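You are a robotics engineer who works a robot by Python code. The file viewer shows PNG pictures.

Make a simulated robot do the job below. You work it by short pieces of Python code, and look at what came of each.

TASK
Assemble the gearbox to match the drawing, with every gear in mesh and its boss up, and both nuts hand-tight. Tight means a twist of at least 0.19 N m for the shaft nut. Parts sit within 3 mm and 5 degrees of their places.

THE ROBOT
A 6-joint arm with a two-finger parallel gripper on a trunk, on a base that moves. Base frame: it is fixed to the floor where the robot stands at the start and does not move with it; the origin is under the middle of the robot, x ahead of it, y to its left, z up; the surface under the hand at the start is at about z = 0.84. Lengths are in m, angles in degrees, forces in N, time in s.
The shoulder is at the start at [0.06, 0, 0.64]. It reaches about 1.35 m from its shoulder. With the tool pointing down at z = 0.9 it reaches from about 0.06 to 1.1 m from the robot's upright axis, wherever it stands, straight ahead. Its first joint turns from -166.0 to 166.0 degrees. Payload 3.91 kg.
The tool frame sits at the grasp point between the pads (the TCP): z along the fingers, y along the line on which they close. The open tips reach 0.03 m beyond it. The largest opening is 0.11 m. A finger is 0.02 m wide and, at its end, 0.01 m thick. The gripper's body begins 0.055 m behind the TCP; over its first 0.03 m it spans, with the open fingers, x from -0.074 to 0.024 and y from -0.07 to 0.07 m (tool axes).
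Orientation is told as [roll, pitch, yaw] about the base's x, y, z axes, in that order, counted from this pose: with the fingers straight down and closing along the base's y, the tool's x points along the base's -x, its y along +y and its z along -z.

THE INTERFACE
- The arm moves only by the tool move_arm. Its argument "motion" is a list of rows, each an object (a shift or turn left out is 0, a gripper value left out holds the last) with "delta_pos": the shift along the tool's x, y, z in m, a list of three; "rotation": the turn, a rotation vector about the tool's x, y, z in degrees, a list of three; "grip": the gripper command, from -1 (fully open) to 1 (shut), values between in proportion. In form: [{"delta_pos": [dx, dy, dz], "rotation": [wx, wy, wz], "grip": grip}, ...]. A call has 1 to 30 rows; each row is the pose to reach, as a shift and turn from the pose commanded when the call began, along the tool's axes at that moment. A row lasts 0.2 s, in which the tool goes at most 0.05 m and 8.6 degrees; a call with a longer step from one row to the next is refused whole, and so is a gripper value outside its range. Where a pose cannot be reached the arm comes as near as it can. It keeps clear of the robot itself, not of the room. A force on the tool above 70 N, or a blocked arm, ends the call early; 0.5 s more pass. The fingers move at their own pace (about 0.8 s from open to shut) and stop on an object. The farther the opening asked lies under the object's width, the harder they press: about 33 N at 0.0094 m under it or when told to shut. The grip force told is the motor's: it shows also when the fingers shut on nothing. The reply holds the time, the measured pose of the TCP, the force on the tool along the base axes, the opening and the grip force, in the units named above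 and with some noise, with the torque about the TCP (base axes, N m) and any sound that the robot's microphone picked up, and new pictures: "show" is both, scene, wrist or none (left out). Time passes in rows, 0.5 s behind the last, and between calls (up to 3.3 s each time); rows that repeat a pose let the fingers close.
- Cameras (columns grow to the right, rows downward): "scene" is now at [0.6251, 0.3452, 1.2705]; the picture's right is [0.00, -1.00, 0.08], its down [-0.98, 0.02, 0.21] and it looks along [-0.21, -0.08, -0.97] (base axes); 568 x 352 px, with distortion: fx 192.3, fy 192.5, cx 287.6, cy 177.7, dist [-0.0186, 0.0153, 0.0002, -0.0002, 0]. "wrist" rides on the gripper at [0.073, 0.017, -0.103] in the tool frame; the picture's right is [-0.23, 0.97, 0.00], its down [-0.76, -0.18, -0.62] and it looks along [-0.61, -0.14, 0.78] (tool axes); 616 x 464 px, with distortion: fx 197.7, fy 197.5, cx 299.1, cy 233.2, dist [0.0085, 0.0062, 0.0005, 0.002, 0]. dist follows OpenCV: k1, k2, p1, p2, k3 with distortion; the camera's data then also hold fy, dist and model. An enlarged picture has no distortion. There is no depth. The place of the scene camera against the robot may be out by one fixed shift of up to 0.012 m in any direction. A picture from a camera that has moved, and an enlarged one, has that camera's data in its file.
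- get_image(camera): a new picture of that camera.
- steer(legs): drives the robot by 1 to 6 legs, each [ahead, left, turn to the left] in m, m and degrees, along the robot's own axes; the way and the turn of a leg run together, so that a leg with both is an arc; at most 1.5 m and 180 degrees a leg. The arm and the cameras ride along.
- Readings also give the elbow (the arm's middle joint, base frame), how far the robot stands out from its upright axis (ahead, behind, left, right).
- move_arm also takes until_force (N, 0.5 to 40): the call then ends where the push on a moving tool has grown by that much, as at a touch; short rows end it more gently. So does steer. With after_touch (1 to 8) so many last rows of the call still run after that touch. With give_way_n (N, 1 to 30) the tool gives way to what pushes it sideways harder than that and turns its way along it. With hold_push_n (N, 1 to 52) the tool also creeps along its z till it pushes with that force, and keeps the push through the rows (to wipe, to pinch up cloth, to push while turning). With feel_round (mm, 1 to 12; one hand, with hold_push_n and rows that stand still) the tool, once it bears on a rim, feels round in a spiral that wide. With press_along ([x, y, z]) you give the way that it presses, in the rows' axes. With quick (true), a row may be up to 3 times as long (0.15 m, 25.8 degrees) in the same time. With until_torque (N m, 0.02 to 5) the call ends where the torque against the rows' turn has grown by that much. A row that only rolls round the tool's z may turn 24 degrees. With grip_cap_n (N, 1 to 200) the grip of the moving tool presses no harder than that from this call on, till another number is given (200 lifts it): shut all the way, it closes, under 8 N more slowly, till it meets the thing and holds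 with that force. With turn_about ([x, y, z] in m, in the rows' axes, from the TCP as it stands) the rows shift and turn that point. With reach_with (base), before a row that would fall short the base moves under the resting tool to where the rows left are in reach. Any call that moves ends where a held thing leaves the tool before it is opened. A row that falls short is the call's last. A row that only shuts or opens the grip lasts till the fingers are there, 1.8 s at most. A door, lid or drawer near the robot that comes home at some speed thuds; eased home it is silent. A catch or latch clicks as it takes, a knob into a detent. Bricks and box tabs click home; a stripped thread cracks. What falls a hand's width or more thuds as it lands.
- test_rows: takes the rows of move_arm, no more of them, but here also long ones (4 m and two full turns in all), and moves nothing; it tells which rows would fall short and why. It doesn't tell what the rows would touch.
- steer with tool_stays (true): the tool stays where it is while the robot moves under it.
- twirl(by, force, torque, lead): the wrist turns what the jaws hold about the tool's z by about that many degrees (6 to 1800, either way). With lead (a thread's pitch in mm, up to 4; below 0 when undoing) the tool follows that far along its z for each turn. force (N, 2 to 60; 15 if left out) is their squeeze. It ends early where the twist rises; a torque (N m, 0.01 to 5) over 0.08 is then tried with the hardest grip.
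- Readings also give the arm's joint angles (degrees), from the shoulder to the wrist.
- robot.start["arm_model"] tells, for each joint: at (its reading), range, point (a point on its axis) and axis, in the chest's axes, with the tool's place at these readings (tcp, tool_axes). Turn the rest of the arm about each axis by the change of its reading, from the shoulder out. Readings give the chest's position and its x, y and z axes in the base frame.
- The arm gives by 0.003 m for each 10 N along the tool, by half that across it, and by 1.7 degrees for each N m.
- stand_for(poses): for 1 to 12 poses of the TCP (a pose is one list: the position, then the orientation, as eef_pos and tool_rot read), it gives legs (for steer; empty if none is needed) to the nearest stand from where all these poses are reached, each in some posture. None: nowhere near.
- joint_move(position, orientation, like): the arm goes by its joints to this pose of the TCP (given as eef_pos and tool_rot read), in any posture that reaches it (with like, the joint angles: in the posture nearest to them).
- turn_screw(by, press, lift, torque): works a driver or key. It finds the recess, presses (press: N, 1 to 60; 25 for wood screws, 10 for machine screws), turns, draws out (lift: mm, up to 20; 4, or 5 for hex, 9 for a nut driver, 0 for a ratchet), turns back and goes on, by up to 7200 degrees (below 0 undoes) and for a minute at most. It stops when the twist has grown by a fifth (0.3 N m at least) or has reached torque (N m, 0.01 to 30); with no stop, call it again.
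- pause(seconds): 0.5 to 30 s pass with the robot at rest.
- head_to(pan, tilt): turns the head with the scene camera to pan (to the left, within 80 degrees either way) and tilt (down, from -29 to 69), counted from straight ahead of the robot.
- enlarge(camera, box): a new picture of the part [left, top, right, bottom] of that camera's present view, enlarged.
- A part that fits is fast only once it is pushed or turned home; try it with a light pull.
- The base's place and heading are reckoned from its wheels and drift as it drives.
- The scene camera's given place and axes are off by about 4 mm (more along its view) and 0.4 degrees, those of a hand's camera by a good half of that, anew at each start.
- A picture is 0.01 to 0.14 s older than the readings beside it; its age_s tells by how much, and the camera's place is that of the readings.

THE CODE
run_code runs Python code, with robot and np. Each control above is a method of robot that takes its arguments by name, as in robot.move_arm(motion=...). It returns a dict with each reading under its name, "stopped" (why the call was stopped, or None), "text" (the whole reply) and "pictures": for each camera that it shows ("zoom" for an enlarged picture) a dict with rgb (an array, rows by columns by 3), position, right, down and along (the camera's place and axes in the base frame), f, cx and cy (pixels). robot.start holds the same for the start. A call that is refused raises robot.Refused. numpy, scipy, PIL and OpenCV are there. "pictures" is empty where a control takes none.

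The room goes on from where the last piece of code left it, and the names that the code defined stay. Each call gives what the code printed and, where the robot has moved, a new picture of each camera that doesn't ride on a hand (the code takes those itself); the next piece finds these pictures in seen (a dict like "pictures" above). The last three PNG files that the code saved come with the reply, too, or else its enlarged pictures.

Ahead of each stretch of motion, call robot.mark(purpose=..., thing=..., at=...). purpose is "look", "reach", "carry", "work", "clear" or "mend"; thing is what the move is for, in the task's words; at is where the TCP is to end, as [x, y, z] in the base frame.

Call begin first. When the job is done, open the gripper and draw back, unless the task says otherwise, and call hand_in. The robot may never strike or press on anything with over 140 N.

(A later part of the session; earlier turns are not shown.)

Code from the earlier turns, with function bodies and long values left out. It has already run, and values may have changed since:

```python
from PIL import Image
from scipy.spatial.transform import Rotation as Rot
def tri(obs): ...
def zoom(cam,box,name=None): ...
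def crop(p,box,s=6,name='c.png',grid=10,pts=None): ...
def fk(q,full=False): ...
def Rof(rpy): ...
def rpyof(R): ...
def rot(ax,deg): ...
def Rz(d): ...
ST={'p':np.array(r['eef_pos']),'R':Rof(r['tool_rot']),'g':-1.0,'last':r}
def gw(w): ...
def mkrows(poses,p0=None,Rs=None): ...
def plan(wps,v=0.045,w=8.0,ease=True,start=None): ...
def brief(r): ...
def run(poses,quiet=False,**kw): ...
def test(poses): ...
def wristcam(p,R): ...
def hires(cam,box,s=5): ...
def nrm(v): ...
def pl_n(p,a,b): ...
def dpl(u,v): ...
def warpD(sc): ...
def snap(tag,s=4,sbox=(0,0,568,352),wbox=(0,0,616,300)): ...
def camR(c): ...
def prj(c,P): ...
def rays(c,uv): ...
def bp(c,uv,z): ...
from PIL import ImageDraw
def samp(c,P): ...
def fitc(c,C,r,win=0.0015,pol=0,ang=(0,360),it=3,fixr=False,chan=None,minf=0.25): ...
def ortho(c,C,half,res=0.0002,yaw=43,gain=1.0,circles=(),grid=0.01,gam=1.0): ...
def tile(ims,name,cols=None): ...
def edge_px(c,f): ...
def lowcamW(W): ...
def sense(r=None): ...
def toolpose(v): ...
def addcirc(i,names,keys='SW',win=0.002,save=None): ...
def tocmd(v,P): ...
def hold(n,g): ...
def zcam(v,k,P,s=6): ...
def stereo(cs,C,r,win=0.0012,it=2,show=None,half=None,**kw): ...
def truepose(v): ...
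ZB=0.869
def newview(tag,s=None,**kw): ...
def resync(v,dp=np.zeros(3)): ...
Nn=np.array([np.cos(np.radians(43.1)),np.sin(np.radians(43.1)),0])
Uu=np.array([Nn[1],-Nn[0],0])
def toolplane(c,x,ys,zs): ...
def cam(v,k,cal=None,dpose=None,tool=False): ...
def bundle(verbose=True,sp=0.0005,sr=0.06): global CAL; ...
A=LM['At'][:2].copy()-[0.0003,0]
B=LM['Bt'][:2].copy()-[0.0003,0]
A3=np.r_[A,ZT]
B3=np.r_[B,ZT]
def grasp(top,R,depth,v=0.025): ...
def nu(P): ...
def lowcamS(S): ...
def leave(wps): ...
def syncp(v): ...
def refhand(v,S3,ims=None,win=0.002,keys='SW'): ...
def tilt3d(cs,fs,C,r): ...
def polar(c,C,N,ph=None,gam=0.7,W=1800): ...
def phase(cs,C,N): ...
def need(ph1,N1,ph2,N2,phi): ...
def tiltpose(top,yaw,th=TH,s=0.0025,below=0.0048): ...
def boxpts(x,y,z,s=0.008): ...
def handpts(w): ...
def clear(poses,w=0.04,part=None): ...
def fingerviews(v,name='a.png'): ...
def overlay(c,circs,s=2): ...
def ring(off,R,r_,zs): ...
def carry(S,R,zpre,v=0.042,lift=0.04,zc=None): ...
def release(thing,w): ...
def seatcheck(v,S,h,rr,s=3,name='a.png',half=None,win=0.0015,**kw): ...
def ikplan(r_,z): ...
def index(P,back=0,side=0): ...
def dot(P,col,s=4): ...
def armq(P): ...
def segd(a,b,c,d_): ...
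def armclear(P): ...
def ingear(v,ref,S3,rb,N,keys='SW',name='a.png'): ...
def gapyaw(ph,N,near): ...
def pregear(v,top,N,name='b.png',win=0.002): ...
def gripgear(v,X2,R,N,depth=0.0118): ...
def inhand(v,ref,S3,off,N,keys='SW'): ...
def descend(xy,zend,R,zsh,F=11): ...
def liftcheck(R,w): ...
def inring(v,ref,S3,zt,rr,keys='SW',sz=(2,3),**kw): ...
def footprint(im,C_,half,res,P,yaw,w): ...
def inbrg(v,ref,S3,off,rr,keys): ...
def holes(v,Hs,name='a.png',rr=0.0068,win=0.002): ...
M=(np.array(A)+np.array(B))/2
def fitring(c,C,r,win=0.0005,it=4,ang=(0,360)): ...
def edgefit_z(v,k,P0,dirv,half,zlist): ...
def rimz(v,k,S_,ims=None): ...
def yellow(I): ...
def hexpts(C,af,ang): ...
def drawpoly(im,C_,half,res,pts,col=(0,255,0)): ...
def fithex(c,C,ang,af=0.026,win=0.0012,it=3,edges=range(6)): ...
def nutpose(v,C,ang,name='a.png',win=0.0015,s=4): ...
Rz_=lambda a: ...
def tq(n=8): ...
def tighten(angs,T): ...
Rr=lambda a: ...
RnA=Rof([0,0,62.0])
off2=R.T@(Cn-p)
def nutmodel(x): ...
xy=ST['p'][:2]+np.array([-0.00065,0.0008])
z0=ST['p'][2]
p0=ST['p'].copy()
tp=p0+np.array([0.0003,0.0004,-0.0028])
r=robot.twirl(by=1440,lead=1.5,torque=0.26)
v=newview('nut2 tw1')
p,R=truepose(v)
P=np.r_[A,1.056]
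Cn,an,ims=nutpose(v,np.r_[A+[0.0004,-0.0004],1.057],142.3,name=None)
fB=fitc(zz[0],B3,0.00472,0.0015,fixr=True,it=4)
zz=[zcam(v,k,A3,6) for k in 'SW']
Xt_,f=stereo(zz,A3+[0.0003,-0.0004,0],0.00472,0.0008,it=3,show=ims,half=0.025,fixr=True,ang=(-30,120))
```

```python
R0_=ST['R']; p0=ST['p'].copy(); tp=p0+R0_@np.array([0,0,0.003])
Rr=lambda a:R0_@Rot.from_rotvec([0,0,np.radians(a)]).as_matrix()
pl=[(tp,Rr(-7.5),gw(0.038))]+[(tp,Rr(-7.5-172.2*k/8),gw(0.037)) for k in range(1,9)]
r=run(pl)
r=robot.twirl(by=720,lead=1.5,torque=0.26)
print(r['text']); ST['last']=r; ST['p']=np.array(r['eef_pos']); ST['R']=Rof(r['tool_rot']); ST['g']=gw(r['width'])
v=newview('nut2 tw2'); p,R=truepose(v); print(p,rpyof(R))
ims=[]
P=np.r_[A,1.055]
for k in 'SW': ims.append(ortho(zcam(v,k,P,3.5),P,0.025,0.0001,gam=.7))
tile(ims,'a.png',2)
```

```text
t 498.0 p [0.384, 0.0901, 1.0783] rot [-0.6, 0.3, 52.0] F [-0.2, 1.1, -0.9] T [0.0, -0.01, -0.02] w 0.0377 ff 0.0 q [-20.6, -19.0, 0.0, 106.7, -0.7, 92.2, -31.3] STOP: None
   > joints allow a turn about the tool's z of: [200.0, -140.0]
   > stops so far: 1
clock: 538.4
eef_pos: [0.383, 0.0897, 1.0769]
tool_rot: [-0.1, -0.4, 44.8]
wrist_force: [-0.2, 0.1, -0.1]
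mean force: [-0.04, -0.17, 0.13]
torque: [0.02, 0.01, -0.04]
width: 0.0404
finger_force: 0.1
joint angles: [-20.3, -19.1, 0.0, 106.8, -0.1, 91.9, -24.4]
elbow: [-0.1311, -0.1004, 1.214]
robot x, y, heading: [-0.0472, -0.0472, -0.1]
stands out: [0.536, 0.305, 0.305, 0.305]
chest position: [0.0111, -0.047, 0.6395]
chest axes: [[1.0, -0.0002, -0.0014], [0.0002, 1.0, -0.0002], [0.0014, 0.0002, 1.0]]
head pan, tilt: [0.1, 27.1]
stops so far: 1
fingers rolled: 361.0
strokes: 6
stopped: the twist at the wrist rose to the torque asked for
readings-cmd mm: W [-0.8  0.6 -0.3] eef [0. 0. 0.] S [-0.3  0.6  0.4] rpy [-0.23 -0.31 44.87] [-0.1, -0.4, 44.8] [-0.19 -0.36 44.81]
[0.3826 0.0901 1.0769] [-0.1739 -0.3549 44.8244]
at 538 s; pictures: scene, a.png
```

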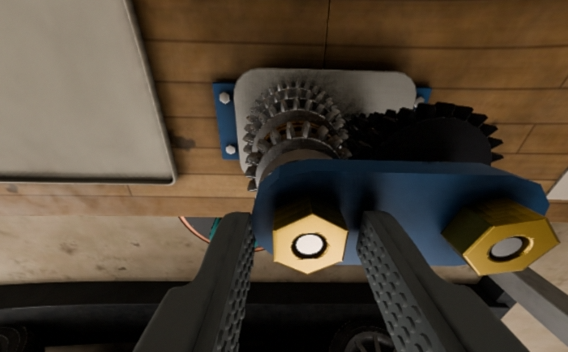

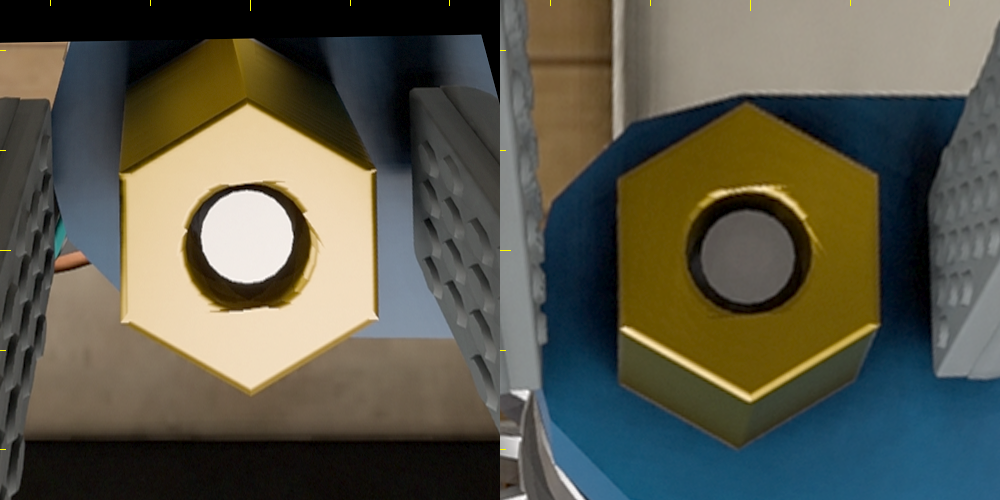

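```python
Cn,an,ims=nutpose(v,np.r_[A,1.055],133.6,name=None); print('in tool mm',(R.T@(Cn-p)*1000).round(2))
zz=[zcam(v,k,A3,6) for k in 'SW']; Xt_,f=stereo(zz,A3,0.00472,0.0008,it=3,fixr=True)
print('A: nut top - tip mm',(Cn[2]-Xt_[2])*1000)
CnB,anB,ims2=nutpose(v,np.r_[B,1.055],58.4,name=None)
zz=[zcam(v,k,B3,6) for k in 'SW']; XtB,f=stereo(zz,B3,0.00472,0.0008,it=3,fixr=True)
print('B: nut top - tip mm',(CnB[2]-XtB[2])*1000)
ims=ims+ims2
for S_ in (A,B): ims.append(Image.fromarray((255*(zcam(v,'S',np.r_[S_,1.046],4)['rgb']/255.)**.7).astype(np.uint8)))
tile(ims,'a.png',2)
```

```text
nut [0.3829 0.0896 1.0551] flat normal [np.float64(133.73), np.float64(133.86)] miss [0.07 0.07] n [83, 144]
in tool mm [ 0.28 -0.5  21.83]
  C [0.3832 0.0898 1.0538] miss mm [0.03 0.03] r [4.72, 4.72] n [240, 240]
A: nut top - tip mm 1.320387285151936
  nut [0.4321 0.0371 1.0547] flat normal [np.float64(58.67), np.float64(58.44)] miss [0.11 0.11] n [125, 142]
  C [0.4322 0.0372 1.0538] miss mm [0.01 0.01] r [4.72, 4.72] n [240, 240]
B: nut top - tip mm 0.871852558675501
at 538 s; pictures: a.png
```

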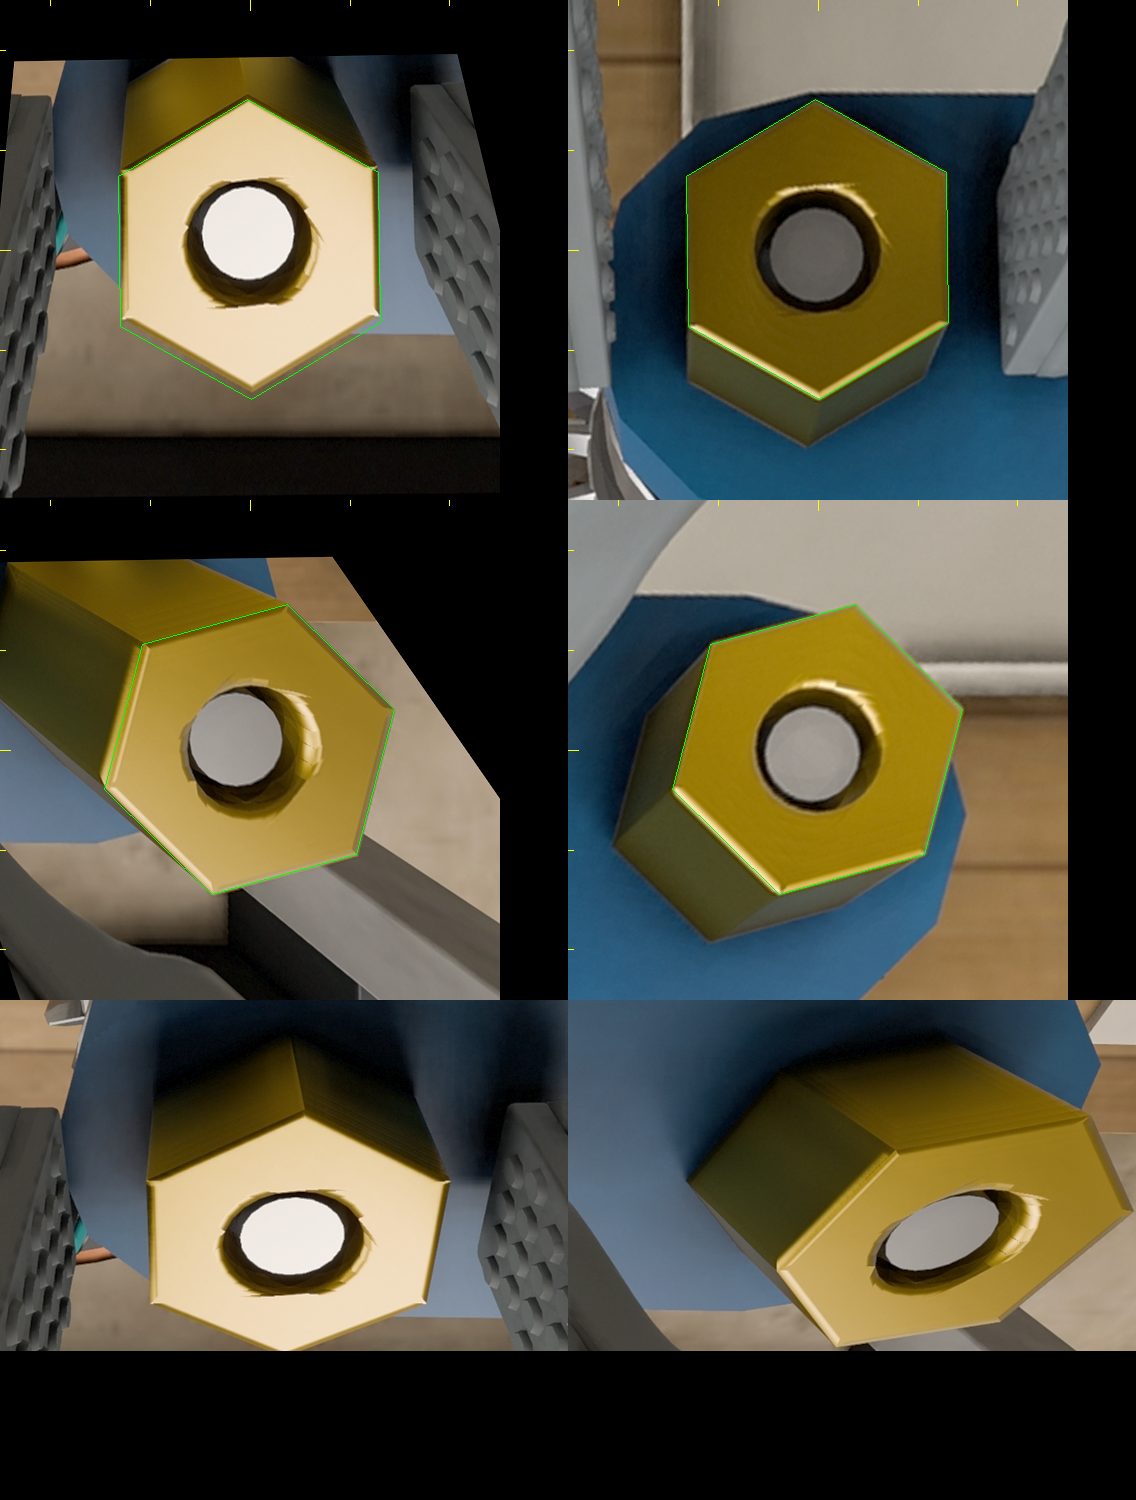

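```python
R0_=ST['R']; p0=ST['p'].copy(); tp=p0+np.r_[(Xt_-p)[:2],0]
da=rpyof(R)[2]-(an-90); print(da)
Rr=lambda a:R0_@Rot.from_rotvec([0,0,np.radians(a)]).as_matrix()
r=run([(tp,Rr(da),gw(0.034)),(tp,Rr(da),1.0),(tp,Rr(da+0.3),1.0),(tp,Rr(da+0.6),1.0)],show='wrist')
```

```text
1.0285647683182262
t 539.7 p [0.3831, 0.0903, 1.0775] rot [-0.1, -0.2, 43.6] F [-1.5, 1.1, -0.3] T [0.05, 0.11, 0.37] w 0.0255 ff 32.3 q [-20.2, -19.0, 0.0, 106.7, -0.1, 92.0, -23.5] STOP: None
   > joints allow a turn about the tool's z of: [190.0, -150.0]
   > stops so far: 1
at 540 s; pictures: scene
```

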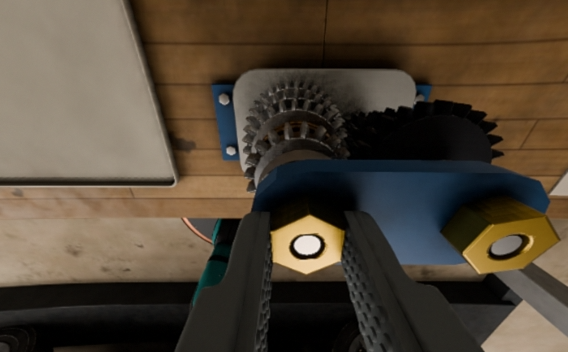

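```python
tgt=np.r_[M+0.13*Nn[:2],1.16]
robot.mark(purpose='clear',thing='nut',at=[float(x) for x in tgt])
r=run(hold(1,gw(0.04)))
p0=ST['p'].copy(); R0_=ST['R']
pl=plan([(p0+[0,0,0.022],R0_,None),(p0+[0.003,0.002,0.045],R0_,gw(0.06)),(tgt,R0_,-1.0)],v=0.035)
print([x[0].round(4).tolist() for x in pl]); r=run(pl,show='wrist')
v=newview('final'); p,R=truepose(v)
c=zcam(v,'S',np.r_[M,0.96],2.2); Image.fromarray((255*(c['rgb']/255.)**.7).astype(np.uint8)).resize((1136,704),Image.BICUBIC).save('a.png')
Image.fromarray(v['W']['rgb']).save('w.png')
```

```text
t 540.2 p [0.383, 0.0903, 1.0775] rot [-0.1, 0.0, 43.2] F [0.1, 0.1, -0.5] T [0.01, -0.05, -0.01] w 0.0403 ff 0.2 q [-20.3, -19.0, 0.0, 106.7, -0.1, 92.0, -22.9] STOP: None
   > mean force: [-0.73, 0.5, -0.42]
   > joints allow a turn about the tool's z of: [190.0, -150.0]
   > stops so far: 1
[[0.3835, 0.0894, 1.0941], [0.3877, 0.0921, 1.1245], [0.4088, 0.1037, 1.1436], [0.4351, 0.1174, 1.1531], [0.4624, 0.1316, 1.1579], [0.4901, 0.1458, 1.1598], [0.5026, 0.1522, 1.16]]
t 542.2 p [0.5034, 0.1537, 1.1612] rot [-0.1, -0.1, 43.2] F [-1.0, 0.5, 1.1] T [-0.02, 0.0, 0.0] w 0.1099 ff 0.1 q [-22.1, -4.9, 0.0, 85.6, 0.0, 98.9, -21.1] STOP: None
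   > joints allow a turn about the tool's z of: [190.0, -150.0]
   > stops so far: 1
readings-cmd mm: W [1.8 1.3 0.4] eef [0.8 1.5 1.2] S [0.7 0.6 1.1] rpy [-0.1  -0.32 43.28] [-0.1, -0.1, 43.2] [-0.03 -0.3  43.22]
at 542 s; pictures: scene, a.png, w.png
```

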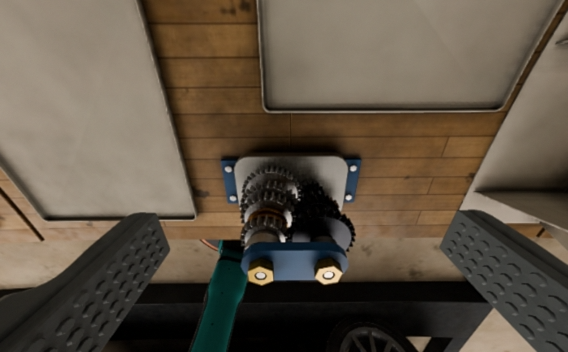

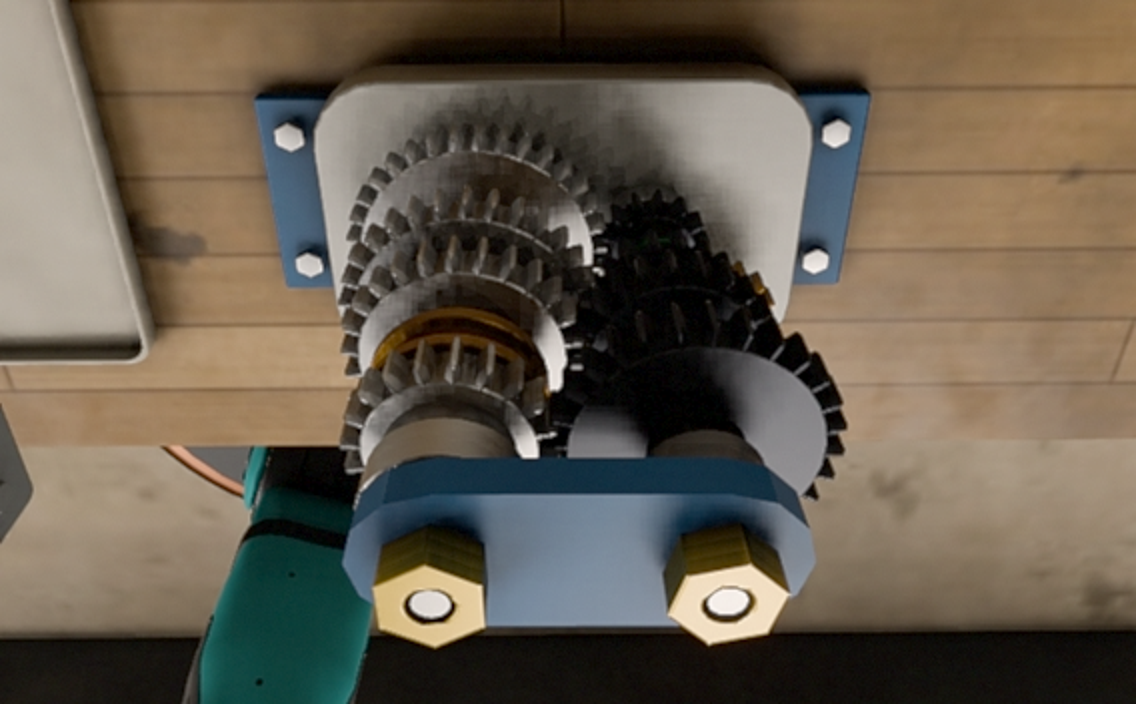

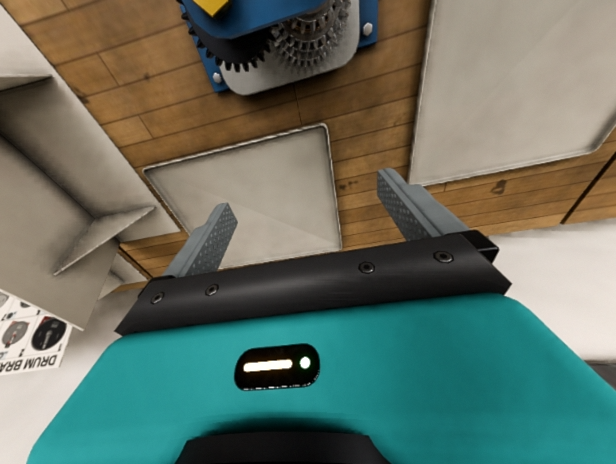

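```python
Sh=hires('scene',[220,140,380,300],6); vv=dict(v); vv['S']=Sh; c=cam(vv,'S')
res=0.00022; us=np.arange(-0.11,0.11,res); zs_=np.arange(1.07,0.85,-res)
P_=np.r_[M,0][None,None,:]+us[None,:,None]*Uu+zs_[:,None,None]*np.array([0,0,1.])
I=samp(c,P_); im=Image.fromarray((255*(I/255.)**0.5).astype(np.uint8)); d=ImageDraw.Draw(im)
for h in range(0,200,20):
    y=(1.07-ZB-h/1000)/res; d.line([0,y,25,y],fill=(0,255,0)); d.text((28,y-5),str(h),fill=(0,255,0))
im.save('a.png')
Image.fromarray((255*(Sh['rgb']/255.)**0.5).astype(np.uint8)).rotate(180).save('b.png')
```

```text
at 542 s; pictures: a.png, b.png
```

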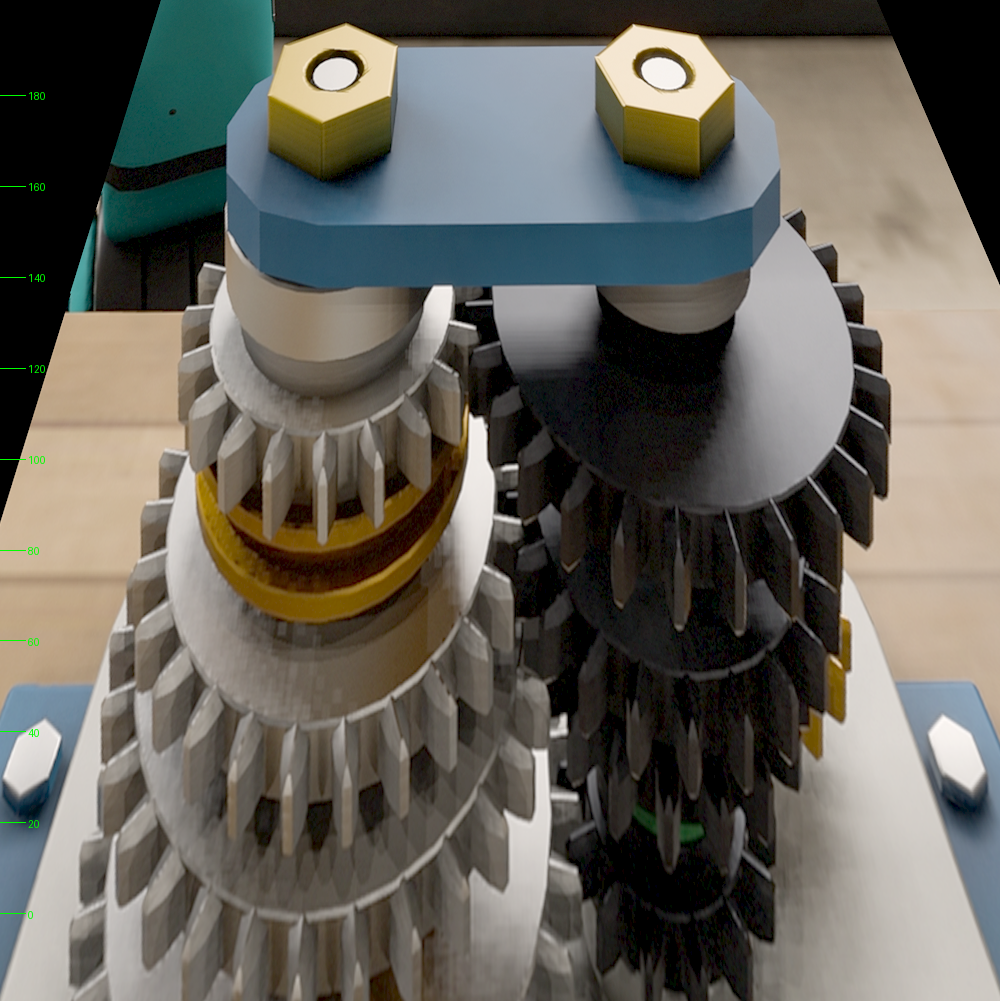

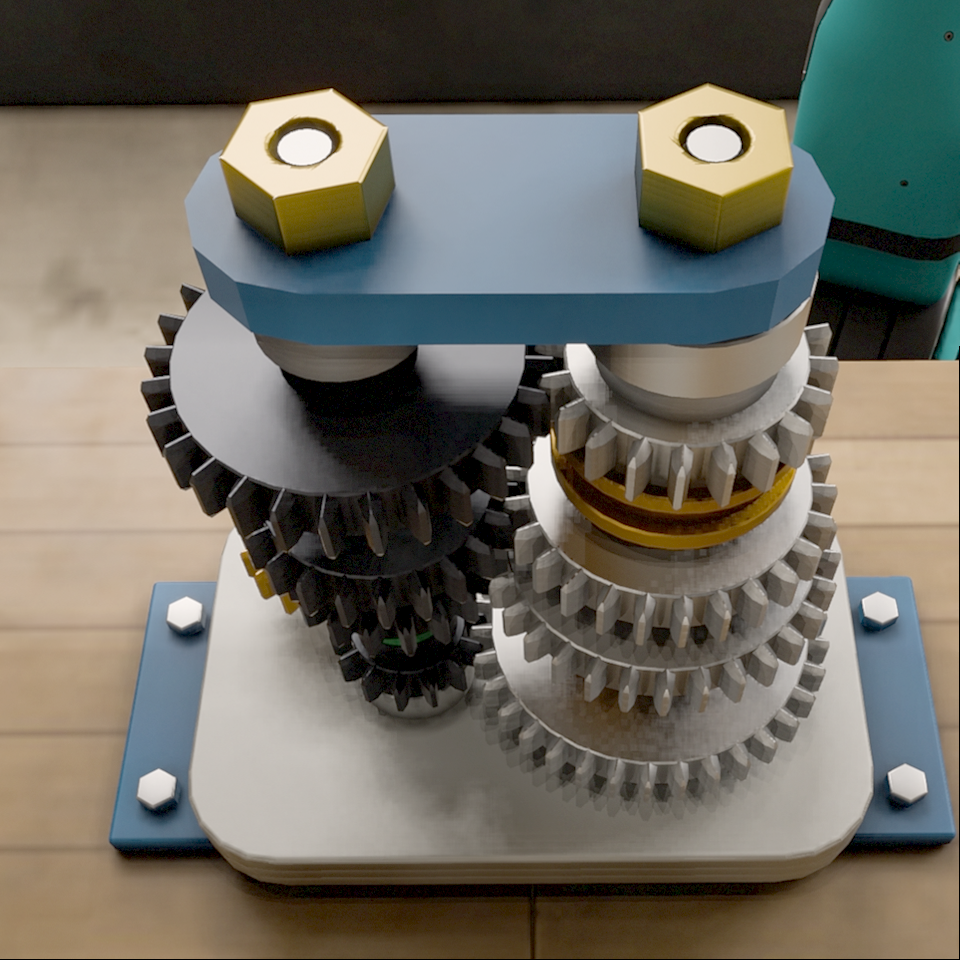

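Request:
hand_in()

```text
Handed in.
```

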